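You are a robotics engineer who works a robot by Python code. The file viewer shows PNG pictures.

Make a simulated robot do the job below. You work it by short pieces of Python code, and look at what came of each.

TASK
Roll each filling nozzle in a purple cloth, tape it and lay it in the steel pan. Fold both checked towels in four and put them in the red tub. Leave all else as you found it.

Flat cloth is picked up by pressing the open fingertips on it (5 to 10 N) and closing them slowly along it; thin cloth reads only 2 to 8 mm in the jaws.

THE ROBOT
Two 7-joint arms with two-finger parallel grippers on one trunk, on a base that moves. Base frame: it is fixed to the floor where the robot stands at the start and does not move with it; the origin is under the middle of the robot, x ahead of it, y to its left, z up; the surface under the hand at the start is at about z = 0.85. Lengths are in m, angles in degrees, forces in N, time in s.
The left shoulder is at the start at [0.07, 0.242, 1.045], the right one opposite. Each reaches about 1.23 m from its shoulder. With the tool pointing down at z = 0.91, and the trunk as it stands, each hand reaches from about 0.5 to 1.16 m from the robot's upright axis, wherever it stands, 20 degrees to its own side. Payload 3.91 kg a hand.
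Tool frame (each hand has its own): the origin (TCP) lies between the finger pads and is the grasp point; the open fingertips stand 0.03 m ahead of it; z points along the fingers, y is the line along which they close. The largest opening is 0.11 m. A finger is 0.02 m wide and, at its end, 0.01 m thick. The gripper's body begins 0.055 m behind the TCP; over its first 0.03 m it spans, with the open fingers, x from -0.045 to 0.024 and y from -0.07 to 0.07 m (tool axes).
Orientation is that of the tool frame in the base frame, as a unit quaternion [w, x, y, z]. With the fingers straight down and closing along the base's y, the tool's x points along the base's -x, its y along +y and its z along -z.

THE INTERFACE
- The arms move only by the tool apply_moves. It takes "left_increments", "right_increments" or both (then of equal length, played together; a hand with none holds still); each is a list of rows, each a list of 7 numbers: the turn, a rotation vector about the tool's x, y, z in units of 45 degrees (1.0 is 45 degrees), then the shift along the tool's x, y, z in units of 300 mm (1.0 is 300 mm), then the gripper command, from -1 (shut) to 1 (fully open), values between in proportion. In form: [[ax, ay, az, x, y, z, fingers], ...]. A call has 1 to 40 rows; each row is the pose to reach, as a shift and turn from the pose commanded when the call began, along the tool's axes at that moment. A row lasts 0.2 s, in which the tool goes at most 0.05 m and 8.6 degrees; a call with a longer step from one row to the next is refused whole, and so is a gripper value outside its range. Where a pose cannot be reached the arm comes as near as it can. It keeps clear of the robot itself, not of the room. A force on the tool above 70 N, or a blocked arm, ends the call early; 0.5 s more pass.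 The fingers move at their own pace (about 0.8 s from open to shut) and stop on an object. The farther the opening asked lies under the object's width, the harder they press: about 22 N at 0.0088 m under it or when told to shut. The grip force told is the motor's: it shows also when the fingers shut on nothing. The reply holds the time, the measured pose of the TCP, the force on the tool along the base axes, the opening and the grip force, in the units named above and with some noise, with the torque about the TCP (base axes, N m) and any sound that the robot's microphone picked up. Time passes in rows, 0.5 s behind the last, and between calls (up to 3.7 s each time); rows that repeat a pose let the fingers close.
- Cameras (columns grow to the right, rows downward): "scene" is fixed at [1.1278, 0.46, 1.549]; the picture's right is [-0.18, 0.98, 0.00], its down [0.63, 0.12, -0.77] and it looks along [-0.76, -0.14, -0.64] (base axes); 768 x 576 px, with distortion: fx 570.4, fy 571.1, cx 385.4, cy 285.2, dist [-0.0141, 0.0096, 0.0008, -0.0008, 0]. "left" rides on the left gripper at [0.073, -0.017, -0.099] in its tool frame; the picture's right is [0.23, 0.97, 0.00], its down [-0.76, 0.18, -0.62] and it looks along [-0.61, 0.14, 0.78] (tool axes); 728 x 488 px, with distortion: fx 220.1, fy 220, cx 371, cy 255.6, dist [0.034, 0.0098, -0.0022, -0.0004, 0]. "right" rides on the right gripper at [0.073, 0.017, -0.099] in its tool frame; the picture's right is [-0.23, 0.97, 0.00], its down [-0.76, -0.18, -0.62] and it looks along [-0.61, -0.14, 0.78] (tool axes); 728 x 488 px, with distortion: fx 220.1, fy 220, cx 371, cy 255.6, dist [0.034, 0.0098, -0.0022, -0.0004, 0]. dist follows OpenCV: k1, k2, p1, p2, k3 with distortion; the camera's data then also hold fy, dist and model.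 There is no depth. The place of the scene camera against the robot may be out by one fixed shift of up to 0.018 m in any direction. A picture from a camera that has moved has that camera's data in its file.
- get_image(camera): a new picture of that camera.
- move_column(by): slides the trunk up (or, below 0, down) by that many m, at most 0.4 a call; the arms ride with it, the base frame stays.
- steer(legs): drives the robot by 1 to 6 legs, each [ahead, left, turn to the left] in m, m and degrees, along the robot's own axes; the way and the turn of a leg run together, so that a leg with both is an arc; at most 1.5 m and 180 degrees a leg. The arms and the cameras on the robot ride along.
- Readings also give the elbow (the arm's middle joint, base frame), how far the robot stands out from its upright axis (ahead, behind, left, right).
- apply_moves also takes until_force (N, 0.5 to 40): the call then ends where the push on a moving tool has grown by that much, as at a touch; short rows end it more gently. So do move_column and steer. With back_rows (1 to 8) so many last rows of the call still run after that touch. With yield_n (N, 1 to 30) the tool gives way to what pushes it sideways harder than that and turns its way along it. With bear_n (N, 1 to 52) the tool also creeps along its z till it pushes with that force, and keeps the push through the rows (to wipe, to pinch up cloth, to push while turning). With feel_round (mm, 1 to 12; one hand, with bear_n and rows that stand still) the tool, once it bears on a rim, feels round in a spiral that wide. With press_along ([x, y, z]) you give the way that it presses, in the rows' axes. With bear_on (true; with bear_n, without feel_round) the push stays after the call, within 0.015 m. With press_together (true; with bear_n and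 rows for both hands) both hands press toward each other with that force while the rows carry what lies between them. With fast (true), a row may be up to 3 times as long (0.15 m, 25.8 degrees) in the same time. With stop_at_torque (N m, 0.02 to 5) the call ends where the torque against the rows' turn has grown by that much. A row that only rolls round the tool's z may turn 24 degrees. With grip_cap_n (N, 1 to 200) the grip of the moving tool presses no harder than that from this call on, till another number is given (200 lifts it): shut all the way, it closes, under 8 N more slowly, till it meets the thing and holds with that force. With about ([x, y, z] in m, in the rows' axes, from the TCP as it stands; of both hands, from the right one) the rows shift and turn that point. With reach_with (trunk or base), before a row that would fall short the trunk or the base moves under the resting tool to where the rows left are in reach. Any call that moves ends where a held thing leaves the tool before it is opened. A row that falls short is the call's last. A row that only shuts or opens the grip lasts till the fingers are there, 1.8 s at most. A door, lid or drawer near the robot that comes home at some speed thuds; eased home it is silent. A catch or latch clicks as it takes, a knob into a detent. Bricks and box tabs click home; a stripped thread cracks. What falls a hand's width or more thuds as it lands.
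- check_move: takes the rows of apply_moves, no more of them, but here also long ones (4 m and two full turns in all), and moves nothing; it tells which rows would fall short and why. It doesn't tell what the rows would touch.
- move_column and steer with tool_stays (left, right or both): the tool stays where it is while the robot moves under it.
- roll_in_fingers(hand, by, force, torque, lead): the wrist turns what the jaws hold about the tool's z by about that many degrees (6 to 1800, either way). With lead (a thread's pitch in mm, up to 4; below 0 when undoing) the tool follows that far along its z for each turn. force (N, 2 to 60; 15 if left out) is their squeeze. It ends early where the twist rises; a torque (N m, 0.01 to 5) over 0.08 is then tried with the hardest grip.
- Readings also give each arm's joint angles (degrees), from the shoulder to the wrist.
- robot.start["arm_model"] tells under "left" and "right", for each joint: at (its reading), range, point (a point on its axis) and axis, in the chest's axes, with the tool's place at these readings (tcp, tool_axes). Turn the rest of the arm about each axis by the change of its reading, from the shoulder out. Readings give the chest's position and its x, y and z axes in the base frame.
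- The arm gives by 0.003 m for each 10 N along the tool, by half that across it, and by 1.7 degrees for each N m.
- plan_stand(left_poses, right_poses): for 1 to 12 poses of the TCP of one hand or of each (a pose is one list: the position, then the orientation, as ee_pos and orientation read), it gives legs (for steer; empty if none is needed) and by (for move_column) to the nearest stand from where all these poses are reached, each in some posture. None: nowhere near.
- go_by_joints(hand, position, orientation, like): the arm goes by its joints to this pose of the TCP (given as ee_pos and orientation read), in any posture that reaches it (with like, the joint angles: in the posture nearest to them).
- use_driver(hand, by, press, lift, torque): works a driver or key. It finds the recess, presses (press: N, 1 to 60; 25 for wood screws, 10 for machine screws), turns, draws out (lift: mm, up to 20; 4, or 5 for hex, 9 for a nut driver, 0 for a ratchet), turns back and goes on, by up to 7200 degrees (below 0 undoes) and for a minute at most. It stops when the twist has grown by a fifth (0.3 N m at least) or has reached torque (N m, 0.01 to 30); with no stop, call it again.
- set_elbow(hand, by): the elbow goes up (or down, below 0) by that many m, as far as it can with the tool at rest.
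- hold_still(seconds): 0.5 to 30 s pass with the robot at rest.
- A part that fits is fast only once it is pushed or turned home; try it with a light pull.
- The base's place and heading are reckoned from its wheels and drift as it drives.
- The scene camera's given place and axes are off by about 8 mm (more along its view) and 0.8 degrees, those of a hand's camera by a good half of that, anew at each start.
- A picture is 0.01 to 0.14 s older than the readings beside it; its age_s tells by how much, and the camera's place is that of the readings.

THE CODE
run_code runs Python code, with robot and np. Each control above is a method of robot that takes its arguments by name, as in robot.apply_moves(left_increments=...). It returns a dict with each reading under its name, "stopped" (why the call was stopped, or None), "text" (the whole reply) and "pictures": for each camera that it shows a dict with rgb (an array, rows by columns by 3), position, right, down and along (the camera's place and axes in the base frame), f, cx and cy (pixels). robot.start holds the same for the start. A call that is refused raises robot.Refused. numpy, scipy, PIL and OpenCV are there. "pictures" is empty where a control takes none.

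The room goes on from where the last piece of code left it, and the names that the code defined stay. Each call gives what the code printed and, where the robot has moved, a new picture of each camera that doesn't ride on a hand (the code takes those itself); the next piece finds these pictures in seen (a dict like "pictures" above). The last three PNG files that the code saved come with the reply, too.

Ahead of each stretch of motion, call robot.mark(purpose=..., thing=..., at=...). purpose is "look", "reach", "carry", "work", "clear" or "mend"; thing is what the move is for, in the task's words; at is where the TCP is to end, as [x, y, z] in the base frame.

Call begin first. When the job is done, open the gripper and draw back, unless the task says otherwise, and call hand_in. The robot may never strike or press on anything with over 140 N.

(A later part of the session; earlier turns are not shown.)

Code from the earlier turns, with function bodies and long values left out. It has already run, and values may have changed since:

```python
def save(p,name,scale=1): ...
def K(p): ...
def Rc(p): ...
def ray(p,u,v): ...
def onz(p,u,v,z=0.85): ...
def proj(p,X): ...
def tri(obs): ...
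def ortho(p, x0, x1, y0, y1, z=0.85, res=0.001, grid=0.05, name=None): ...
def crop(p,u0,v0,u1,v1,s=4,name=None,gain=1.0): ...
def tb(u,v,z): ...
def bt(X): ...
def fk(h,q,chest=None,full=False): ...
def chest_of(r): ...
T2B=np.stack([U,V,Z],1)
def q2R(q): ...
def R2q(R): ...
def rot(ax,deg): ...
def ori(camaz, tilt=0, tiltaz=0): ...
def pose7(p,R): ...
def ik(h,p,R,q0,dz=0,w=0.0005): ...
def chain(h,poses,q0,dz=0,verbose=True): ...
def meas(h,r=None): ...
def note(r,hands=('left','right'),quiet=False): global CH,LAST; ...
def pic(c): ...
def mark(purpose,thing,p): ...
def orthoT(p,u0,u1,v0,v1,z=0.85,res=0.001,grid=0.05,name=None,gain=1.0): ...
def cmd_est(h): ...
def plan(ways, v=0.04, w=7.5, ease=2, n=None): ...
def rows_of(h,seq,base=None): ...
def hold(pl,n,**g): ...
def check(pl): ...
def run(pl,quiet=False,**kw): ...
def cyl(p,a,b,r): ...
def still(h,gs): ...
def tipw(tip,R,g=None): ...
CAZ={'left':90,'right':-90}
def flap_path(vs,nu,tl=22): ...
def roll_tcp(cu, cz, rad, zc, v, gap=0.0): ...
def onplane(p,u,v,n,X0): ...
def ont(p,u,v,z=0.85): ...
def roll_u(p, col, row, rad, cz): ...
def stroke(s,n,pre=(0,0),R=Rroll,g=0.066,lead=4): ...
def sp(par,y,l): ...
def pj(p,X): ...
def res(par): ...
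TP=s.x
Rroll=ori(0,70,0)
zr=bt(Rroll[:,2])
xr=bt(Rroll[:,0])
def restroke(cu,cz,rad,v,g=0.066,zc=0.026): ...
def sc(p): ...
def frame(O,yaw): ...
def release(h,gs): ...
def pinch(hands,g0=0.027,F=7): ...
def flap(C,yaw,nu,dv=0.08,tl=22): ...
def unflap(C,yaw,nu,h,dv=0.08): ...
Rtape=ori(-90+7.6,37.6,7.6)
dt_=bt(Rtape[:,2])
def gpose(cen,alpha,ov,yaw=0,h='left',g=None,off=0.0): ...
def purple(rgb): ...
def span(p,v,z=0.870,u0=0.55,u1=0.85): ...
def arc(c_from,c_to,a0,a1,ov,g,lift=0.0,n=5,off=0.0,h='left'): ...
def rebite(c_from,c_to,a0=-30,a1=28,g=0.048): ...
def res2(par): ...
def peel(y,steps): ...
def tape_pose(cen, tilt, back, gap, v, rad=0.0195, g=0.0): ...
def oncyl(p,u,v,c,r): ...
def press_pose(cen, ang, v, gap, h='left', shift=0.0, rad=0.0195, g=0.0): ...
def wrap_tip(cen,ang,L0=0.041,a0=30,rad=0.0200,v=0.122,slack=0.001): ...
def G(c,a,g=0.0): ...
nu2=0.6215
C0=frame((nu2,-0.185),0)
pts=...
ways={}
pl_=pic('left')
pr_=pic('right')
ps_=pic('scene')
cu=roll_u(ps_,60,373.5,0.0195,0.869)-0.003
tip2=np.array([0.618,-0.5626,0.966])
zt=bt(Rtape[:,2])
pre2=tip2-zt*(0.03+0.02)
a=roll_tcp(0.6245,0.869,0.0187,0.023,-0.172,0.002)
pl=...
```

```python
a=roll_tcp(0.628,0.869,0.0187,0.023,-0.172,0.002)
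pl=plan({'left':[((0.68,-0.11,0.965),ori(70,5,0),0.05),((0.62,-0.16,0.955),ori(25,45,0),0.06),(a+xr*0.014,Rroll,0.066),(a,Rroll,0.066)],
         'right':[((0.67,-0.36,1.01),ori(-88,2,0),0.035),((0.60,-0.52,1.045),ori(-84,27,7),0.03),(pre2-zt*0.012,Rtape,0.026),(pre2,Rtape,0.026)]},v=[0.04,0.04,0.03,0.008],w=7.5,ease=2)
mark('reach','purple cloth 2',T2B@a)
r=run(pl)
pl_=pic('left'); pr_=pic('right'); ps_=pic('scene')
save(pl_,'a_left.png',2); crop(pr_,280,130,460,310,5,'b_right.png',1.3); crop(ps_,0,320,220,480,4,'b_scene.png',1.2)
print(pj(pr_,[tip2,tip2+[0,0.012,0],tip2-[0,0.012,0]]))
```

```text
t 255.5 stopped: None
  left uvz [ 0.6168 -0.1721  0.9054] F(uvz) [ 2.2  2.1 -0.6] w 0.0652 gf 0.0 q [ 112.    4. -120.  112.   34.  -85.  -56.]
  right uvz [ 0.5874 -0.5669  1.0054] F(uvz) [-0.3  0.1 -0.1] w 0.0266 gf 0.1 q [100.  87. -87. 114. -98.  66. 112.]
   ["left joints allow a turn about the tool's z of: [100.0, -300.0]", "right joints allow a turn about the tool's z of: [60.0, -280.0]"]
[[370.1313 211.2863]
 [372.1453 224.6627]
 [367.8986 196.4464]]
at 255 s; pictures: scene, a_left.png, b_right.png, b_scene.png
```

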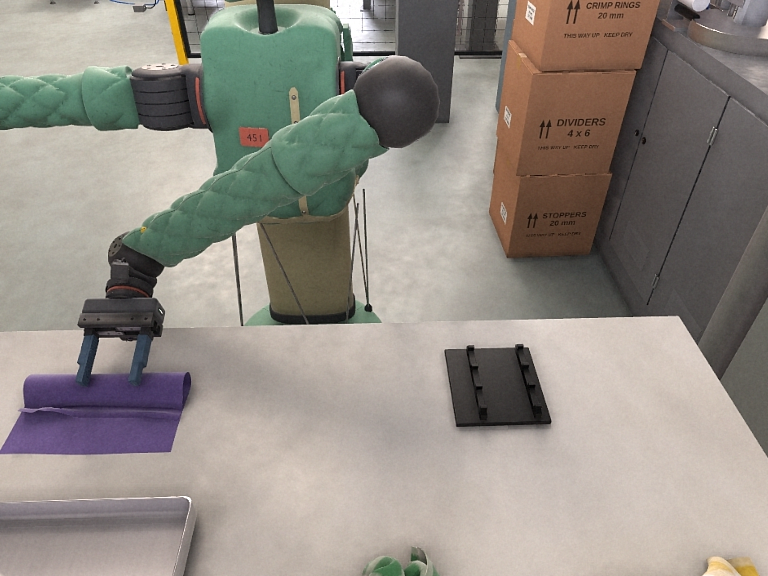

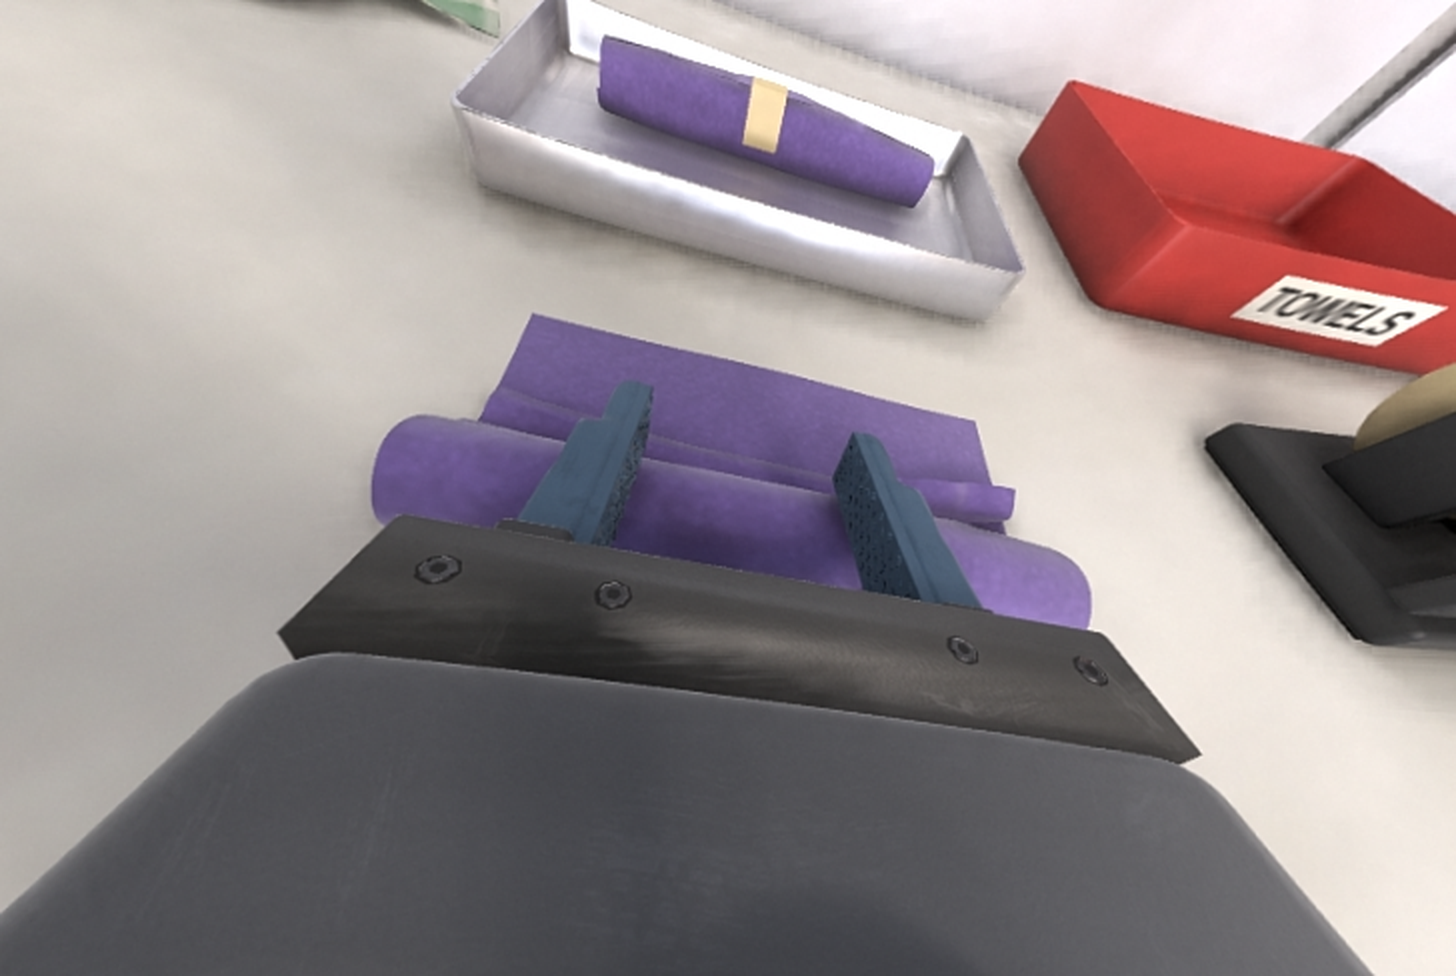

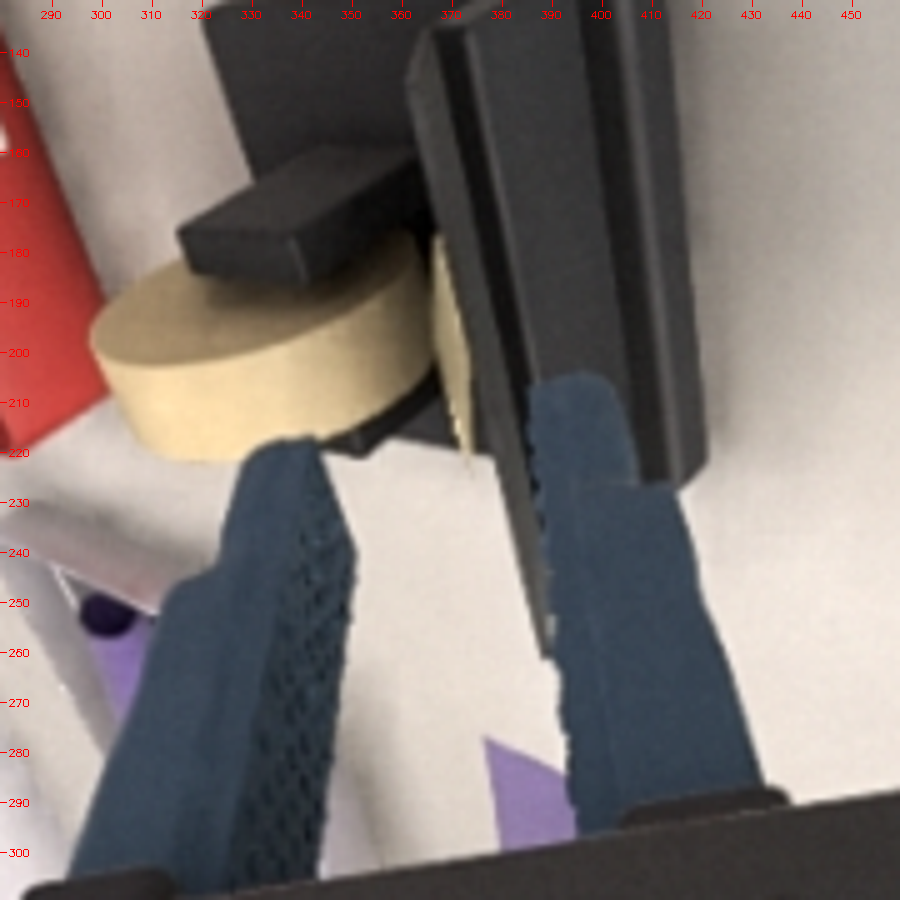

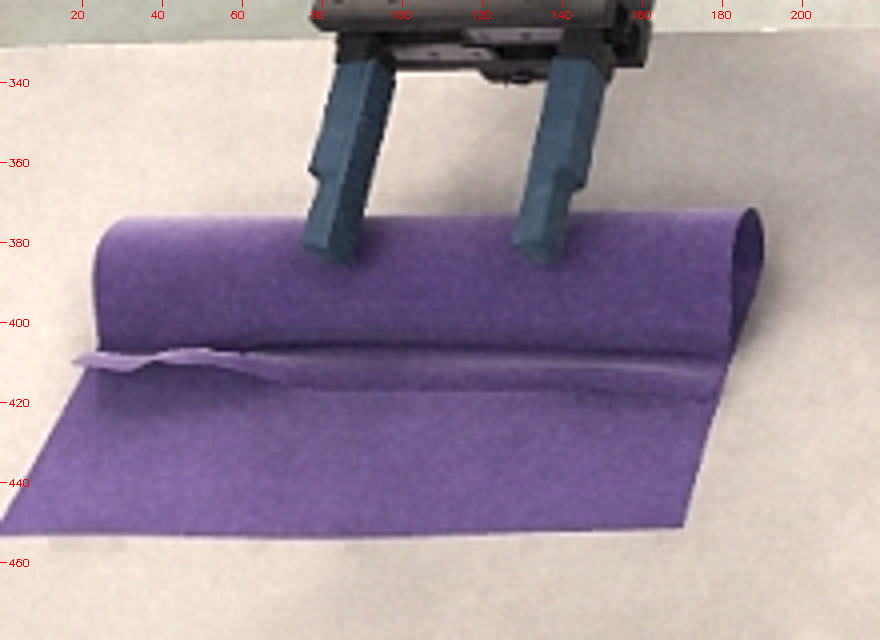

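```python
TUBPIC=pl_
mark('work','purple cloth 2',T2B@(a+0.052*(np.array([1,0,0])+zr)))
r=run(stroke(0.052,18,R=Rroll,lead=3),bear_n=6,press_along=[-1,0,0])
pl_=pic('left'); ps_=pic('scene')
crop(pl_,150,120,600,340,3,'a_left.png'); crop(ps_,0,330,220,490,4,'b_scene.png',1.2)
```

```text
t 260.2 stopped: None
  left uvz [ 0.7159 -0.1721  0.8834] F(uvz) [3.2 2.  6.5] w 0.065 gf 0.1 q [ 109.    4. -122.  100.   31.  -77.  -60.]
   ["left joints allow a turn about the tool's z of: [130.0, -300.0]"]
at 260 s; pictures: scene, a_left.png, b_scene.png
```

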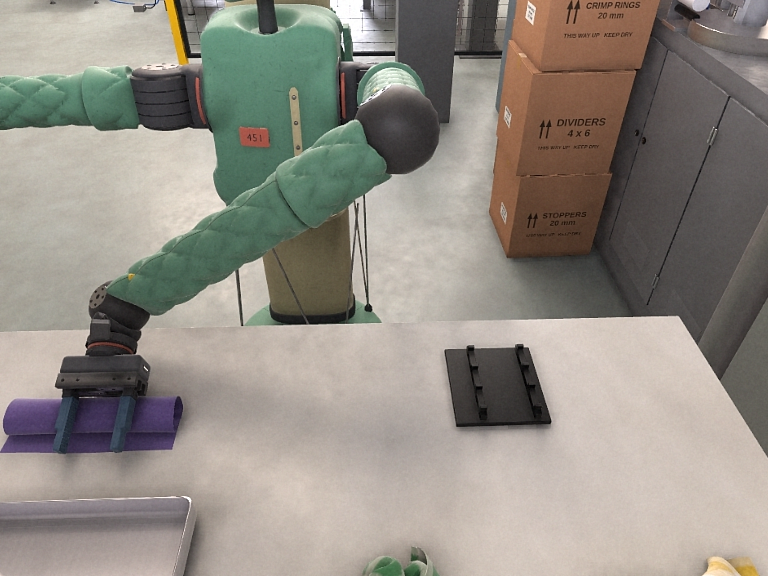

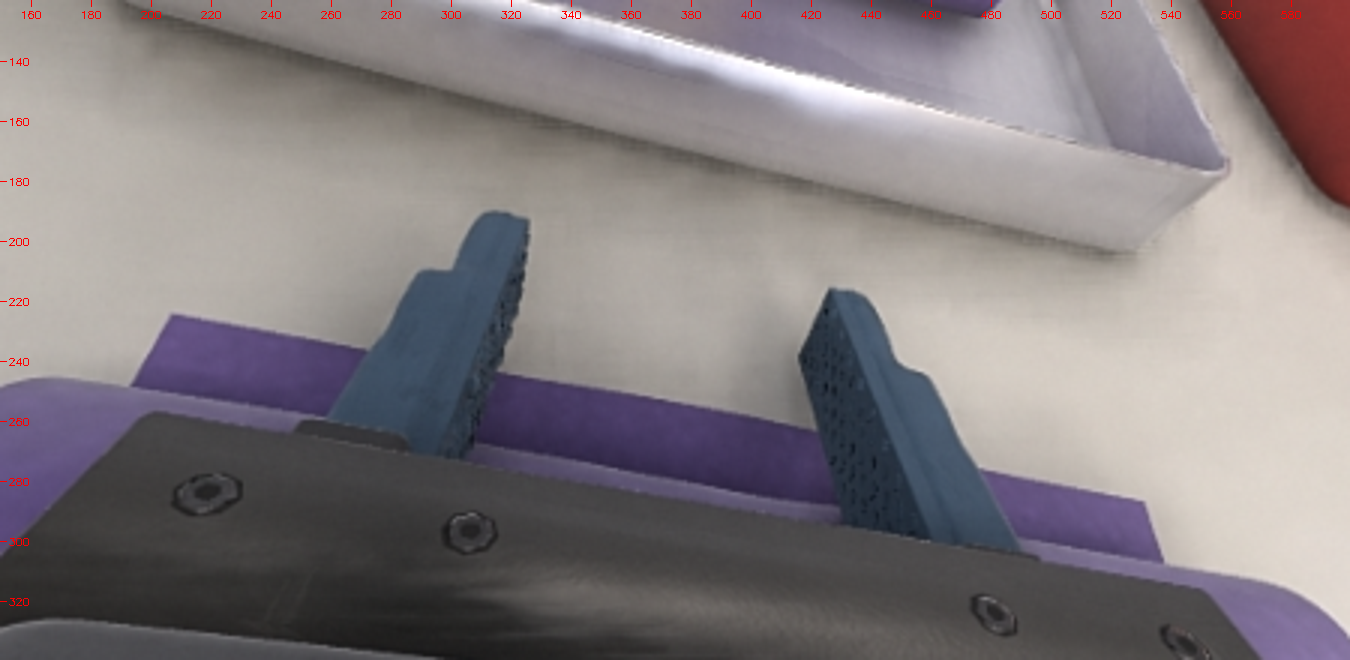

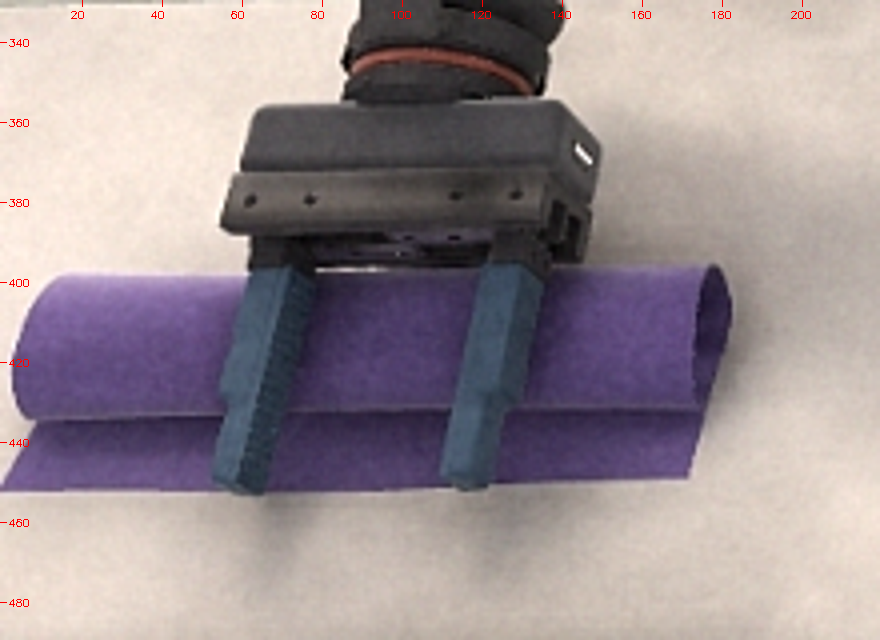

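```python
cu_s=roll_u(ps_,45,398.3,0.0195,0.869); cu_s2=roll_u(ps_,155,396.3,0.0195,0.869)
edge=[ont(sc(ps_),40,452,0.851),ont(sc(ps_),160,449.3,0.851),ont(pl_,207,224.5,0.851),ont(pl_,531,287,0.851)]
p=bt(meas('left')[0]); cu_k=p[0]-((p[2]-0.869)-xr[2]*0.0287)/zr[2]*zr[0]-xr[0]*0.0287
print(cu_s,cu_s2,cu_k,edge)
r=run(restroke(0.6765,0.8695,0.019,-0.172,zc=0.023))
pl_=pic('left'); ps_=pic('scene')
crop(pl_,150,120,600,340,3,'a_left.png'); crop(ps_,0,330,220,490,4,'b_scene.png',1.2)
```

```text
0.6716763816673794 0.6727858758958392 0.6715549392793649 [array([ 0.7284, -0.2578,  0.851 ]), array([ 0.729 , -0.0886,  0.851 ]), array([ 0.7325, -0.068 ,  0.851 ]), array([ 0.73  , -0.3079,  0.851 ])]
t 262.5 stopped: None
  left uvz [ 0.6661 -0.1711  0.9043] F(uvz) [ 2.4  2.6 -0.5] w 0.0652 gf 0.1 q [ 111.    4. -120.  106.   33.  -81.  -59.]
   ["left joints allow a turn about the tool's z of: [110.0, -300.0]"]
at 262 s; pictures: scene, a_left.png, b_scene.png
```

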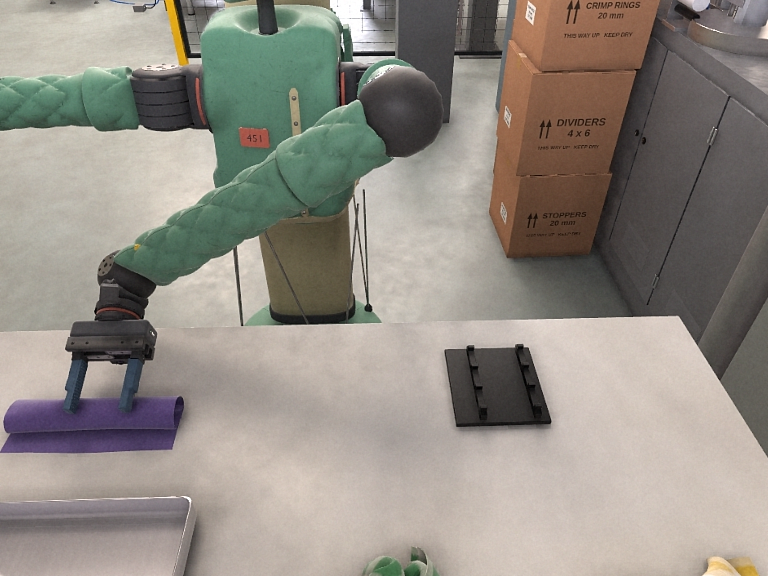

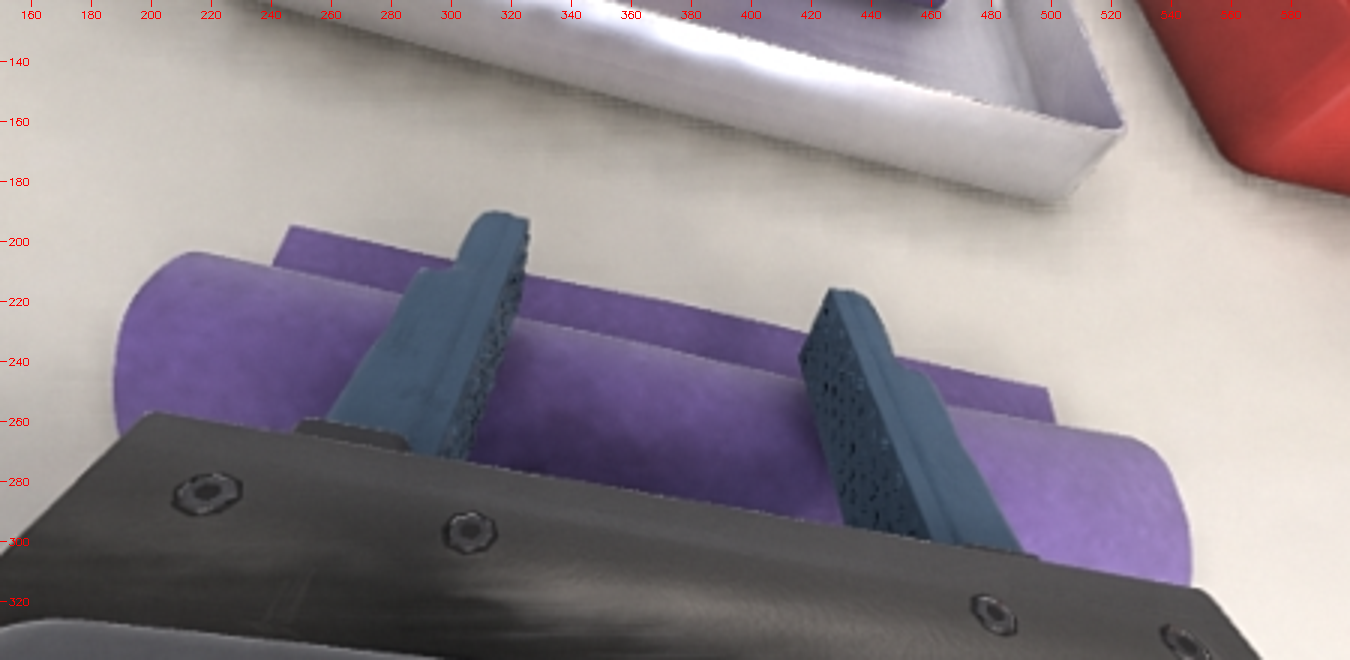

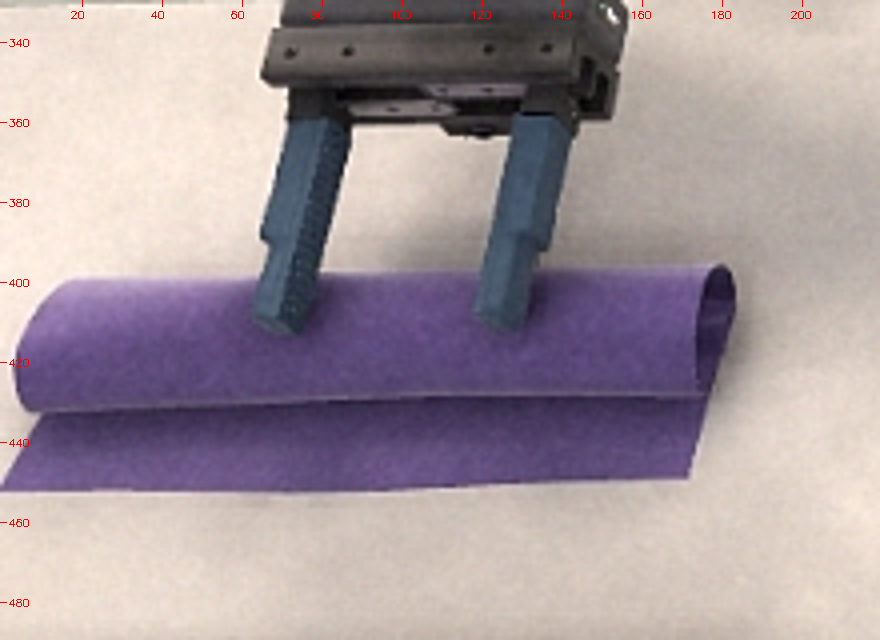

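```python
mark('work','purple cloth 2',T2B@(bt(meas('left')[0])+0.053*(np.array([1,0,0])+zr)))
r=run(stroke(0.053,18,R=Rroll,lead=3),bear_n=6,press_along=[-1,0,0])
pl_=pic('left'); ps_=pic('scene')
crop(pl_,150,120,600,340,3,'a_left.png'); crop(ps_,0,360,220,520,4,'b_scene.png',1.2)
```

```text
t 267.2 stopped: None
  left uvz [ 0.766  -0.1714  0.8827] F(uvz) [1.6 2.2 8.9] w 0.0652 gf 0.0 q [ 107.    4. -121.   93.   31.  -72.  -64.]
   ["left joints allow a turn about the tool's z of: [130.0, -300.0]"]
at 267 s; pictures: scene, a_left.png, b_scene.png
```

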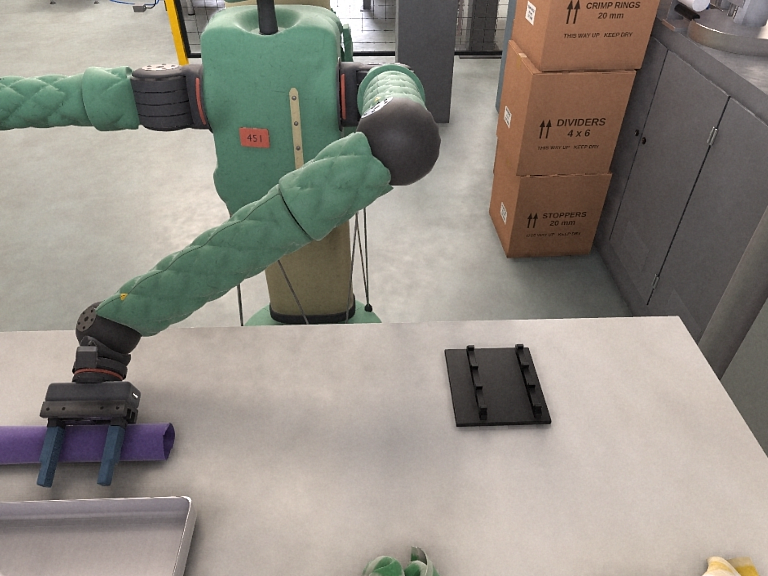

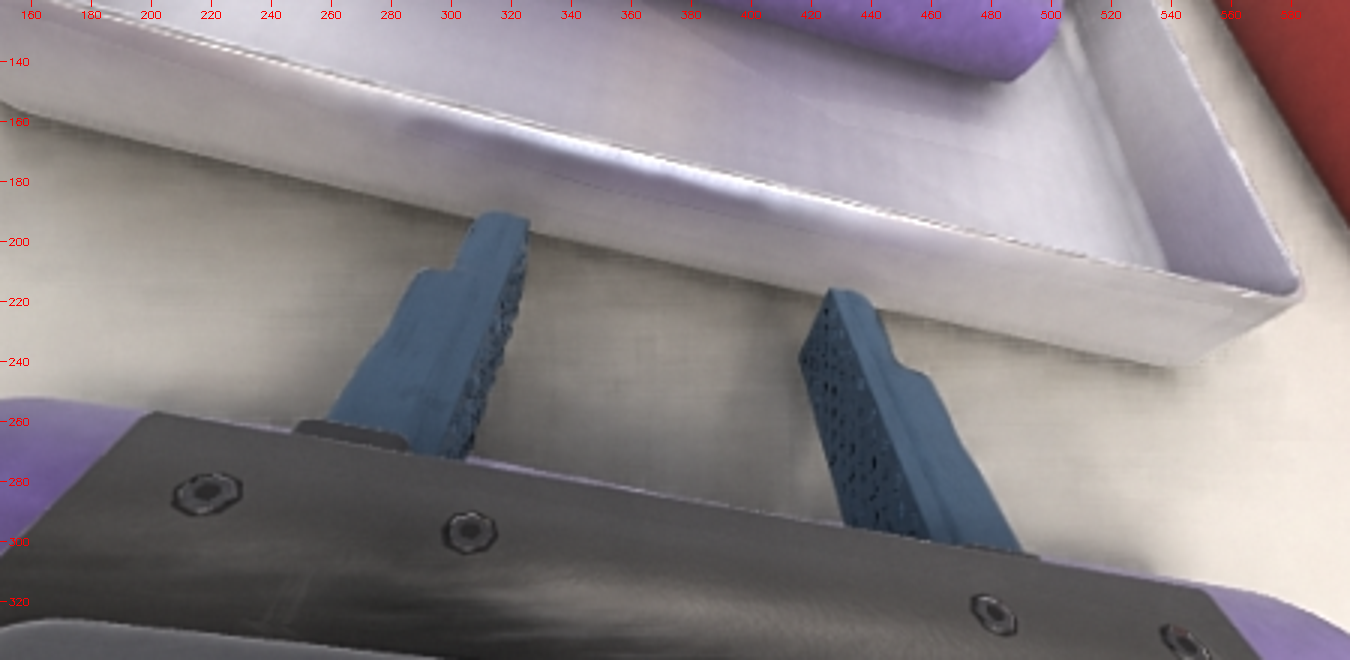

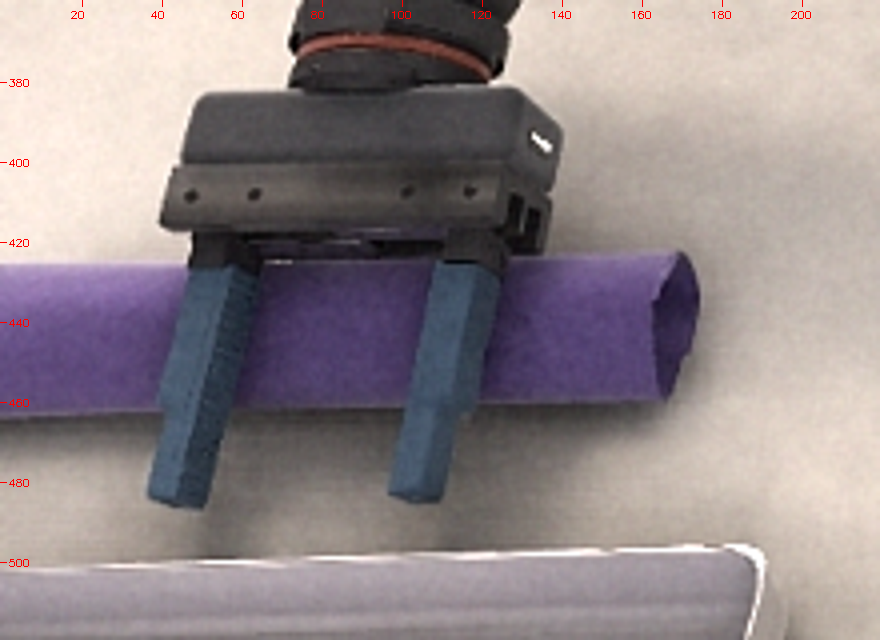

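```python
print(roll_u(ps_,25,425.7,0.0195,0.869),roll_u(ps_,150,423,0.0195,0.869))
p=bt(meas('left')[0])
c1=np.array([0.724,-0.172,0.8705])
g1=gpose(c1,28,0.005,g=0.052,off=0.002); zg=bt(g1[1][:,2])
mark('reach','roll 2',T2B@g1[0])
pl=plan({'left':[(p+xr*0.012-zr*0.004,Rroll,0.066),((0.725,-0.172,0.935),ori(35,50,0),0.06),((0.70,-0.172,0.935),ori(75,33,0),0.055),(g1[0]-zg*0.028,g1[1],0.052)]},v=[0.012,0.03,0.03,0.02],w=7.5,ease=1)
check(pl); r=run(pl)
pl_=pic('left'); ps_=pic('scene')
crop(pl_,260,0,500,300,3,'a_left.png'); crop(ps_,0,360,220,520,4,'b_scene.png',1.2)
print([span(pl_,v_,0.87,0.66,0.8) for v_ in (-0.08,-0.11,-0.14,-0.17,-0.2)])
```

```text
0.7203236684202095 0.7209410932511665
16 rows; every row is in reach
t 270.7 stopped: None
  left uvz [ 0.7012 -0.1716  0.9159] F(uvz) [ 0.4  0.7 -0.6] w 0.0532 gf 0.0 q [ 94.  11. -90.  91.  65. -85.  -8.]
   ["left joints allow a turn about the tool's z of: [160.0, -220.0]"]
[(np.float64(0.687), np.float64(0.74), np.float64(0.7135)), (np.float64(0.6865), np.float64(0.74), np.float64(0.7132)), (np.float64(0.6865), np.float64(0.74), np.float64(0.7132)), (np.float64(0.6965), np.float64(0.7395), np.float64(0.718)), (np.float64(0.6925), np.float64(0.7385), np.float64(0.7155))]
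at 271 s; pictures: scene, a_left.png, b_scene.png
```

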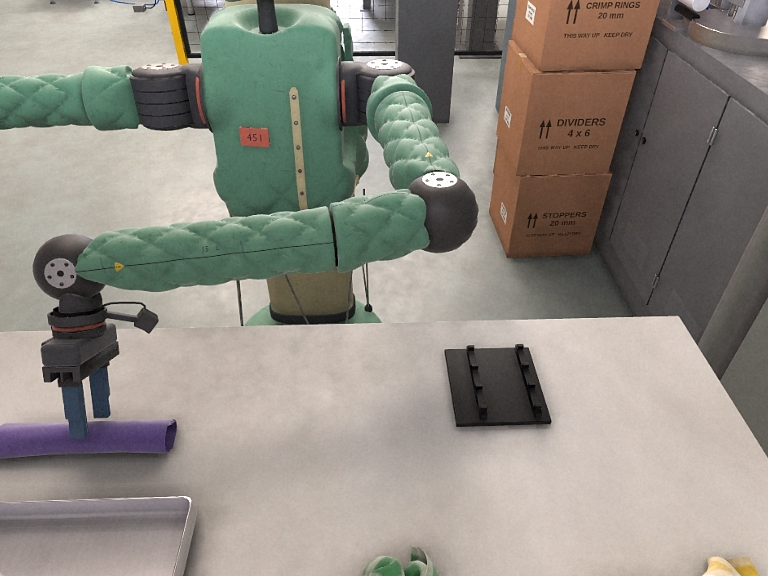

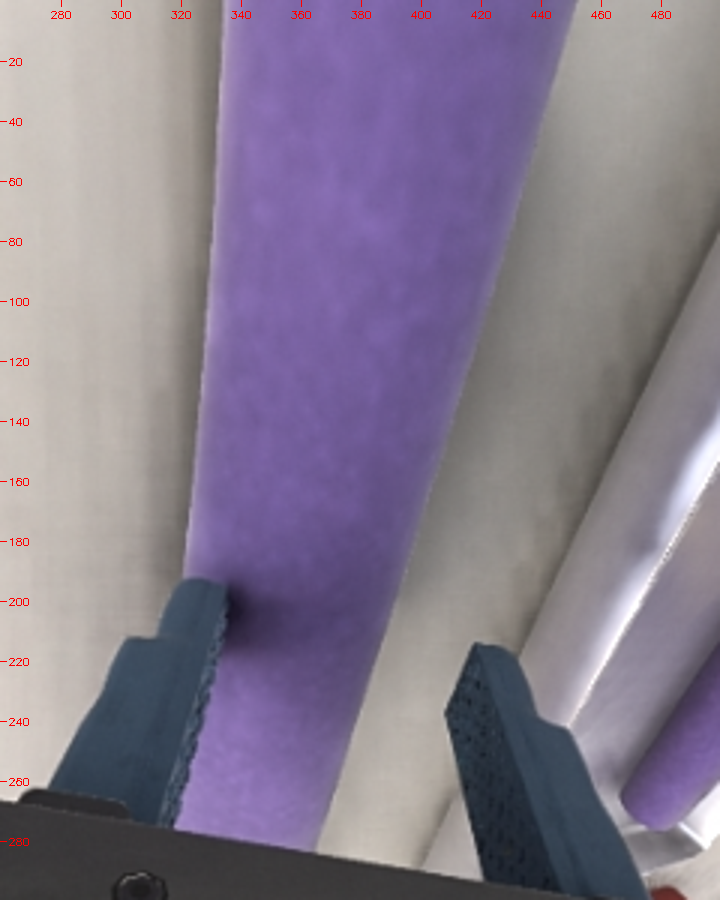

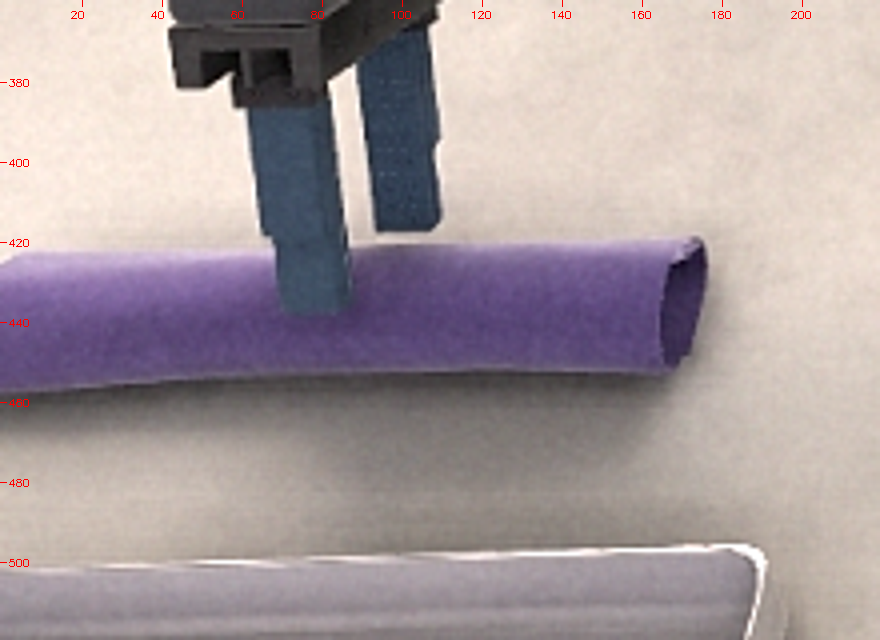

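```python
c1=np.array([0.7135,-0.172,0.8705])
g1=gpose(c1,28,0.005,g=0.054,off=0.002); zg=bt(g1[1][:,2])
pl=plan({'left':[(g1[0]-zg*0.020,g1[1],0.054),g1]},v=0.009,ease=1)
hold(pl,1,left=0.045); hold(pl,3,left=0.0)
r=run(pl)
c2=c1+[-0.004,0,0]
mark('work','roll 2',T2B@gpose(c2,-30,0.005)[0])
r=run(plan({'left':arc(c1,c2,28,-30,0.005,0.0,lift=0.002)},w=5,ease=1))
pl_=pic('left'); ps_=pic('scene')
crop(pl_,260,0,500,300,3,'a_left.png'); crop(ps_,0,360,220,520,4,'b_scene.png',1.2)
print([span(pl_,v_,0.87,0.62,0.8) for v_ in (-0.08,-0.11,-0.14,-0.2)])
```

```text
t 273.3 stopped: None
  left uvz [ 0.7032 -0.1717  0.8932] F(uvz) [-0.1  0.7 -0.2] w 0.0361 gf 22.2 q [ 93.  11. -92.  91.  64. -84.  -8.]
   ["left joints allow a turn about the tool's z of: [170.0, -230.0]"]
t 276.4 stopped: None
  left uvz [ 0.722  -0.1729  0.8931] F(uvz) [-0.9 -0.4 -2. ] w 0.0364 gf 22.0 q [  89.   -0.  -86.   54.  112. -109.  -31.]
   ["left joints allow a turn about the tool's z of: [140.0, -220.0]"]
[(np.float64(0.69), np.float64(0.738), np.float64(0.714)), (np.float64(0.69), np.float64(0.734), np.float64(0.712)), (np.float64(0.69), np.float64(0.731), np.float64(0.7105)), (np.float64(0.691), np.float64(0.734), np.float64(0.7125))]
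at 277 s; pictures: scene, a_left.png, b_scene.png
```

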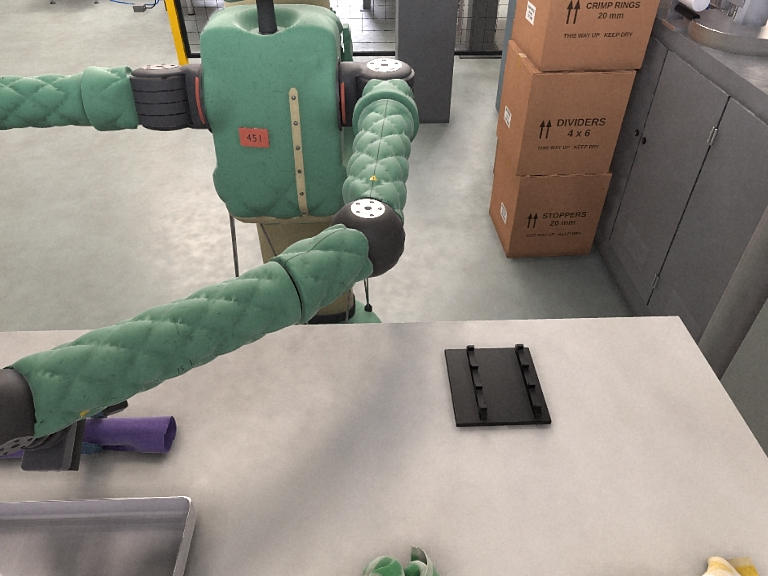

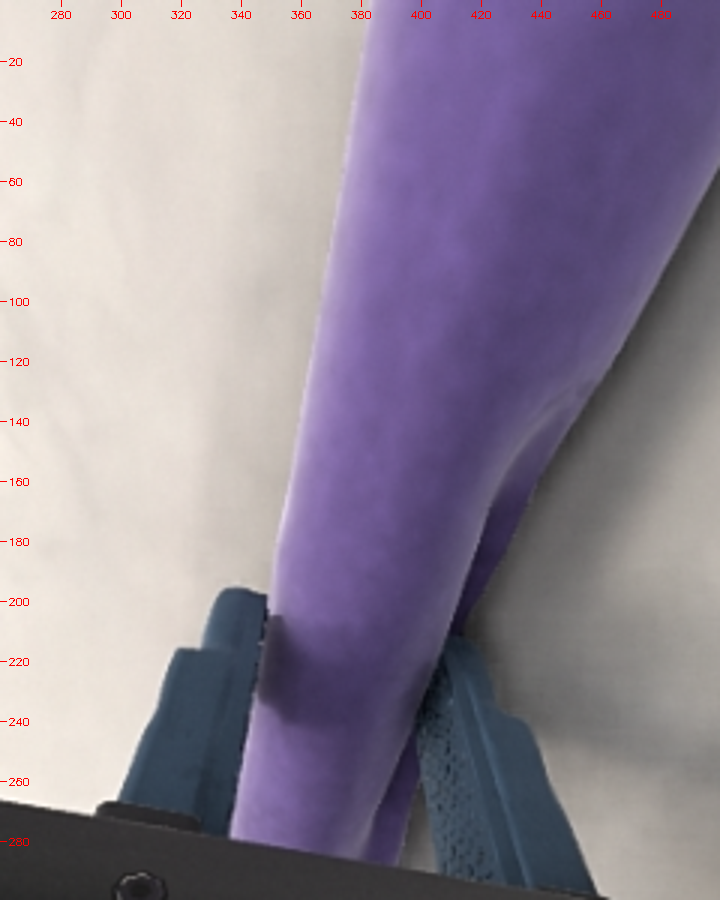

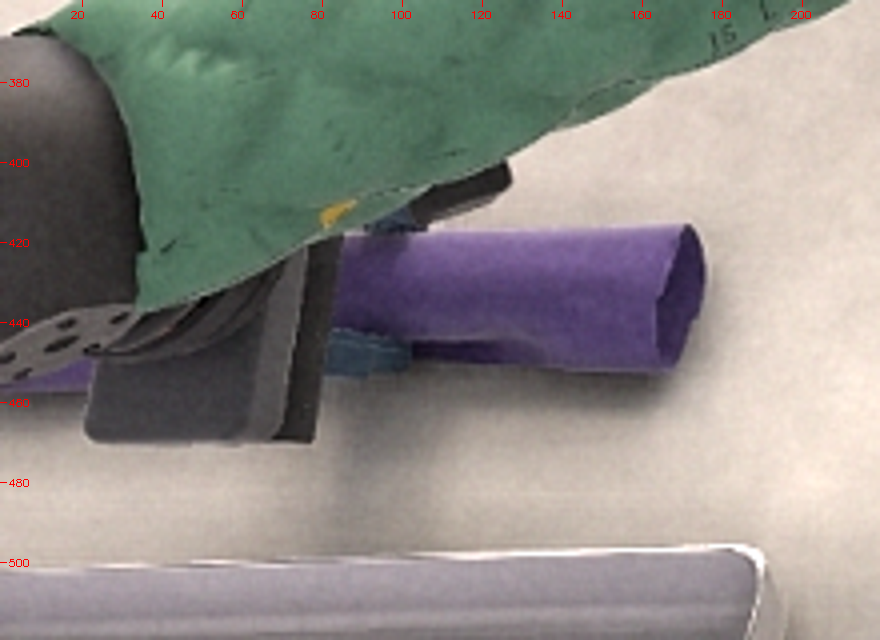

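```python
r=rebite(c2,c2,g=0.052)
pl_=pic('left'); ps_=pic('scene')
crop(pl_,260,0,500,300,3,'a_left.png'); crop(ps_,0,360,220,520,4,'b_scene.png',1.2)
print([span(pl_,v_,0.87,0.62,0.8) for v_ in (-0.08,-0.11,-0.14,-0.2)])
```

```text
["left joints allow a turn about the tool's z of: [140.0, -220.0]"]
t 279.9 stopped: None
  left uvz [ 0.6985 -0.1719  0.8936] F(uvz) [ 0.1  0.4 -0.1] w 0.0524 gf 0.0 q [ 98.  10. -98.  91.  70. -79.  -6.]
   ["left joints allow a turn about the tool's z of: [170.0, -230.0]"]
[(np.float64(0.688), np.float64(0.733), np.float64(0.7105)), (np.float64(0.684), np.float64(0.7335), np.float64(0.7087)), (np.float64(0.684), np.float64(0.7335), np.float64(0.7087)), (np.float64(0.6835), np.float64(0.7315), np.float64(0.7075))]
at 280 s; pictures: scene, a_left.png, b_scene.png
```

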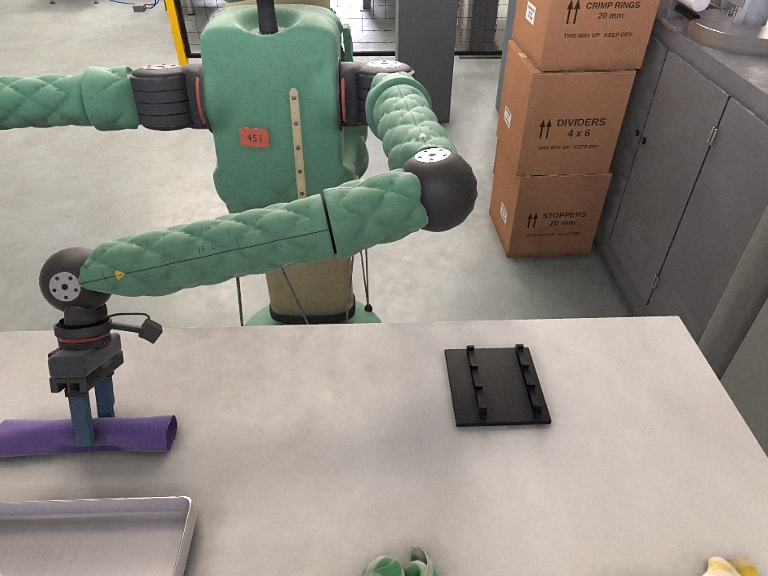

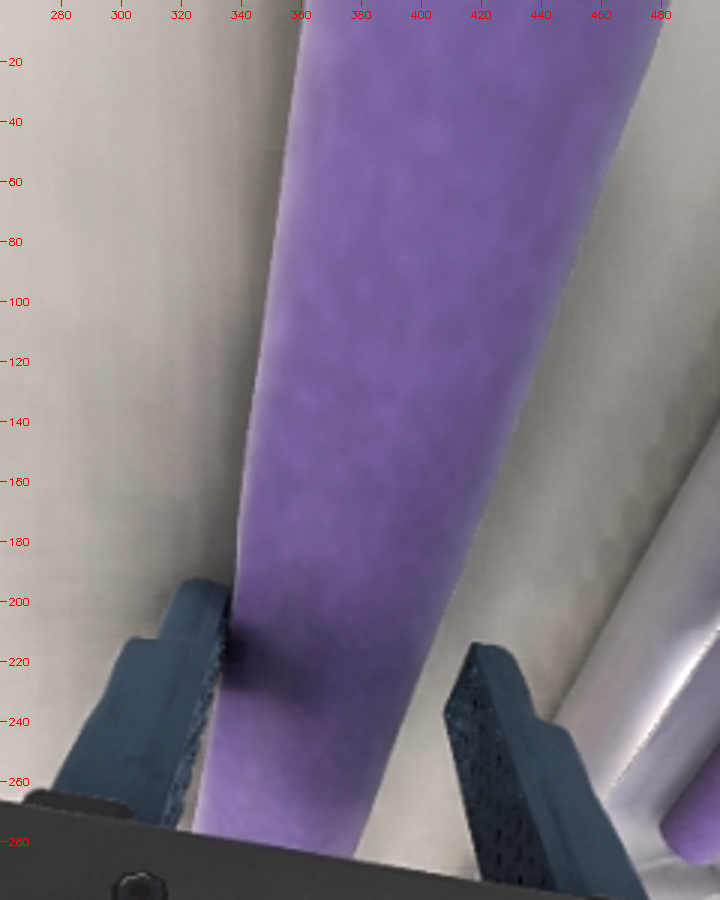

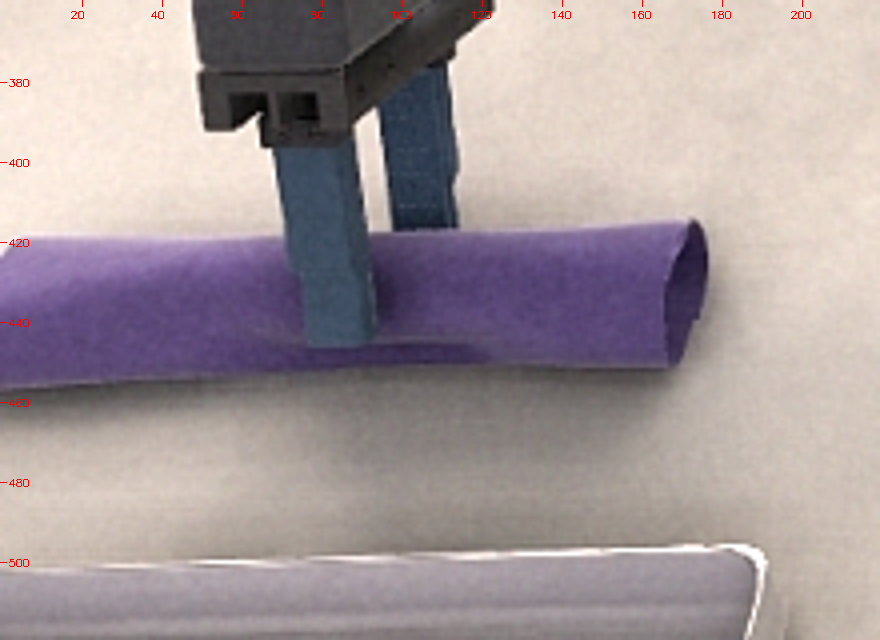

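```python
c3=np.array([0.7085,-0.172,0.8705])
pl={'left':[gpose(c3,28,0.005,g=0.046,off=0.002)]}; hold(pl,1,left=0.04); hold(pl,2,left=0.0)
r=run(pl)
r=run(plan({'left':arc(c3,c3,28,-30,0.005,0.0,lift=0.004)},w=5,ease=1))
pl_=pic('left'); crop(pl_,260,0,500,300,3,'a_left0.png')
r=rebite(c3,c3,g=0.052)
pl_=pic('left'); ps_=pic('scene')
crop(pl_,260,0,500,300,3,'a_left.png'); crop(ps_,0,360,220,520,4,'b_scene.png',1.2)
print([span(pl_,v_,0.87,0.62,0.8) for v_ in (-0.08,-0.11,-0.14,-0.2)])
```

```text
t 281.3 stopped: None
  left uvz [ 0.6986 -0.1716  0.8924] F(uvz) [ 0.3  0.5 -0.3] w 0.0364 gf 21.8 q [ 98.  10. -98.  91.  69. -79.  -5.]
   ["left joints allow a turn about the tool's z of: [170.0, -230.0]"]
t 284.4 stopped: None
  left uvz [ 0.7207 -0.1721  0.8931] F(uvz) [-0.9 -0.3 -2.1] w 0.0364 gf 22.0 q [  89.    0.  -86.   55.  112. -109.  -31.]
   ["left joints allow a turn about the tool's z of: [140.0, -220.0]"]
   ["left joints allow a turn about the tool's z of: [140.0, -220.0]"]
t 287.4 stopped: None
  left uvz [ 0.6975 -0.1721  0.894 ] F(uvz) [ 0.4  0.7 -0.3] w 0.0524 gf 0.0 q [ 98.  10. -98.  92.  70. -79.  -5.]
   ["left joints allow a turn about the tool's z of: [170.0, -230.0]"]
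[(np.float64(0.6875), np.float64(0.7325), np.float64(0.71)), (np.float64(0.6805), np.float64(0.7345), np.float64(0.7075)), (np.float64(0.6845), np.float64(0.7365), np.float64(0.7105)), (np.float64(0.681), np.float64(0.7335), np.float64(0.7072))]
at 287 s; pictures: scene, a_left0.png, a_left.png, b_scene.png
```

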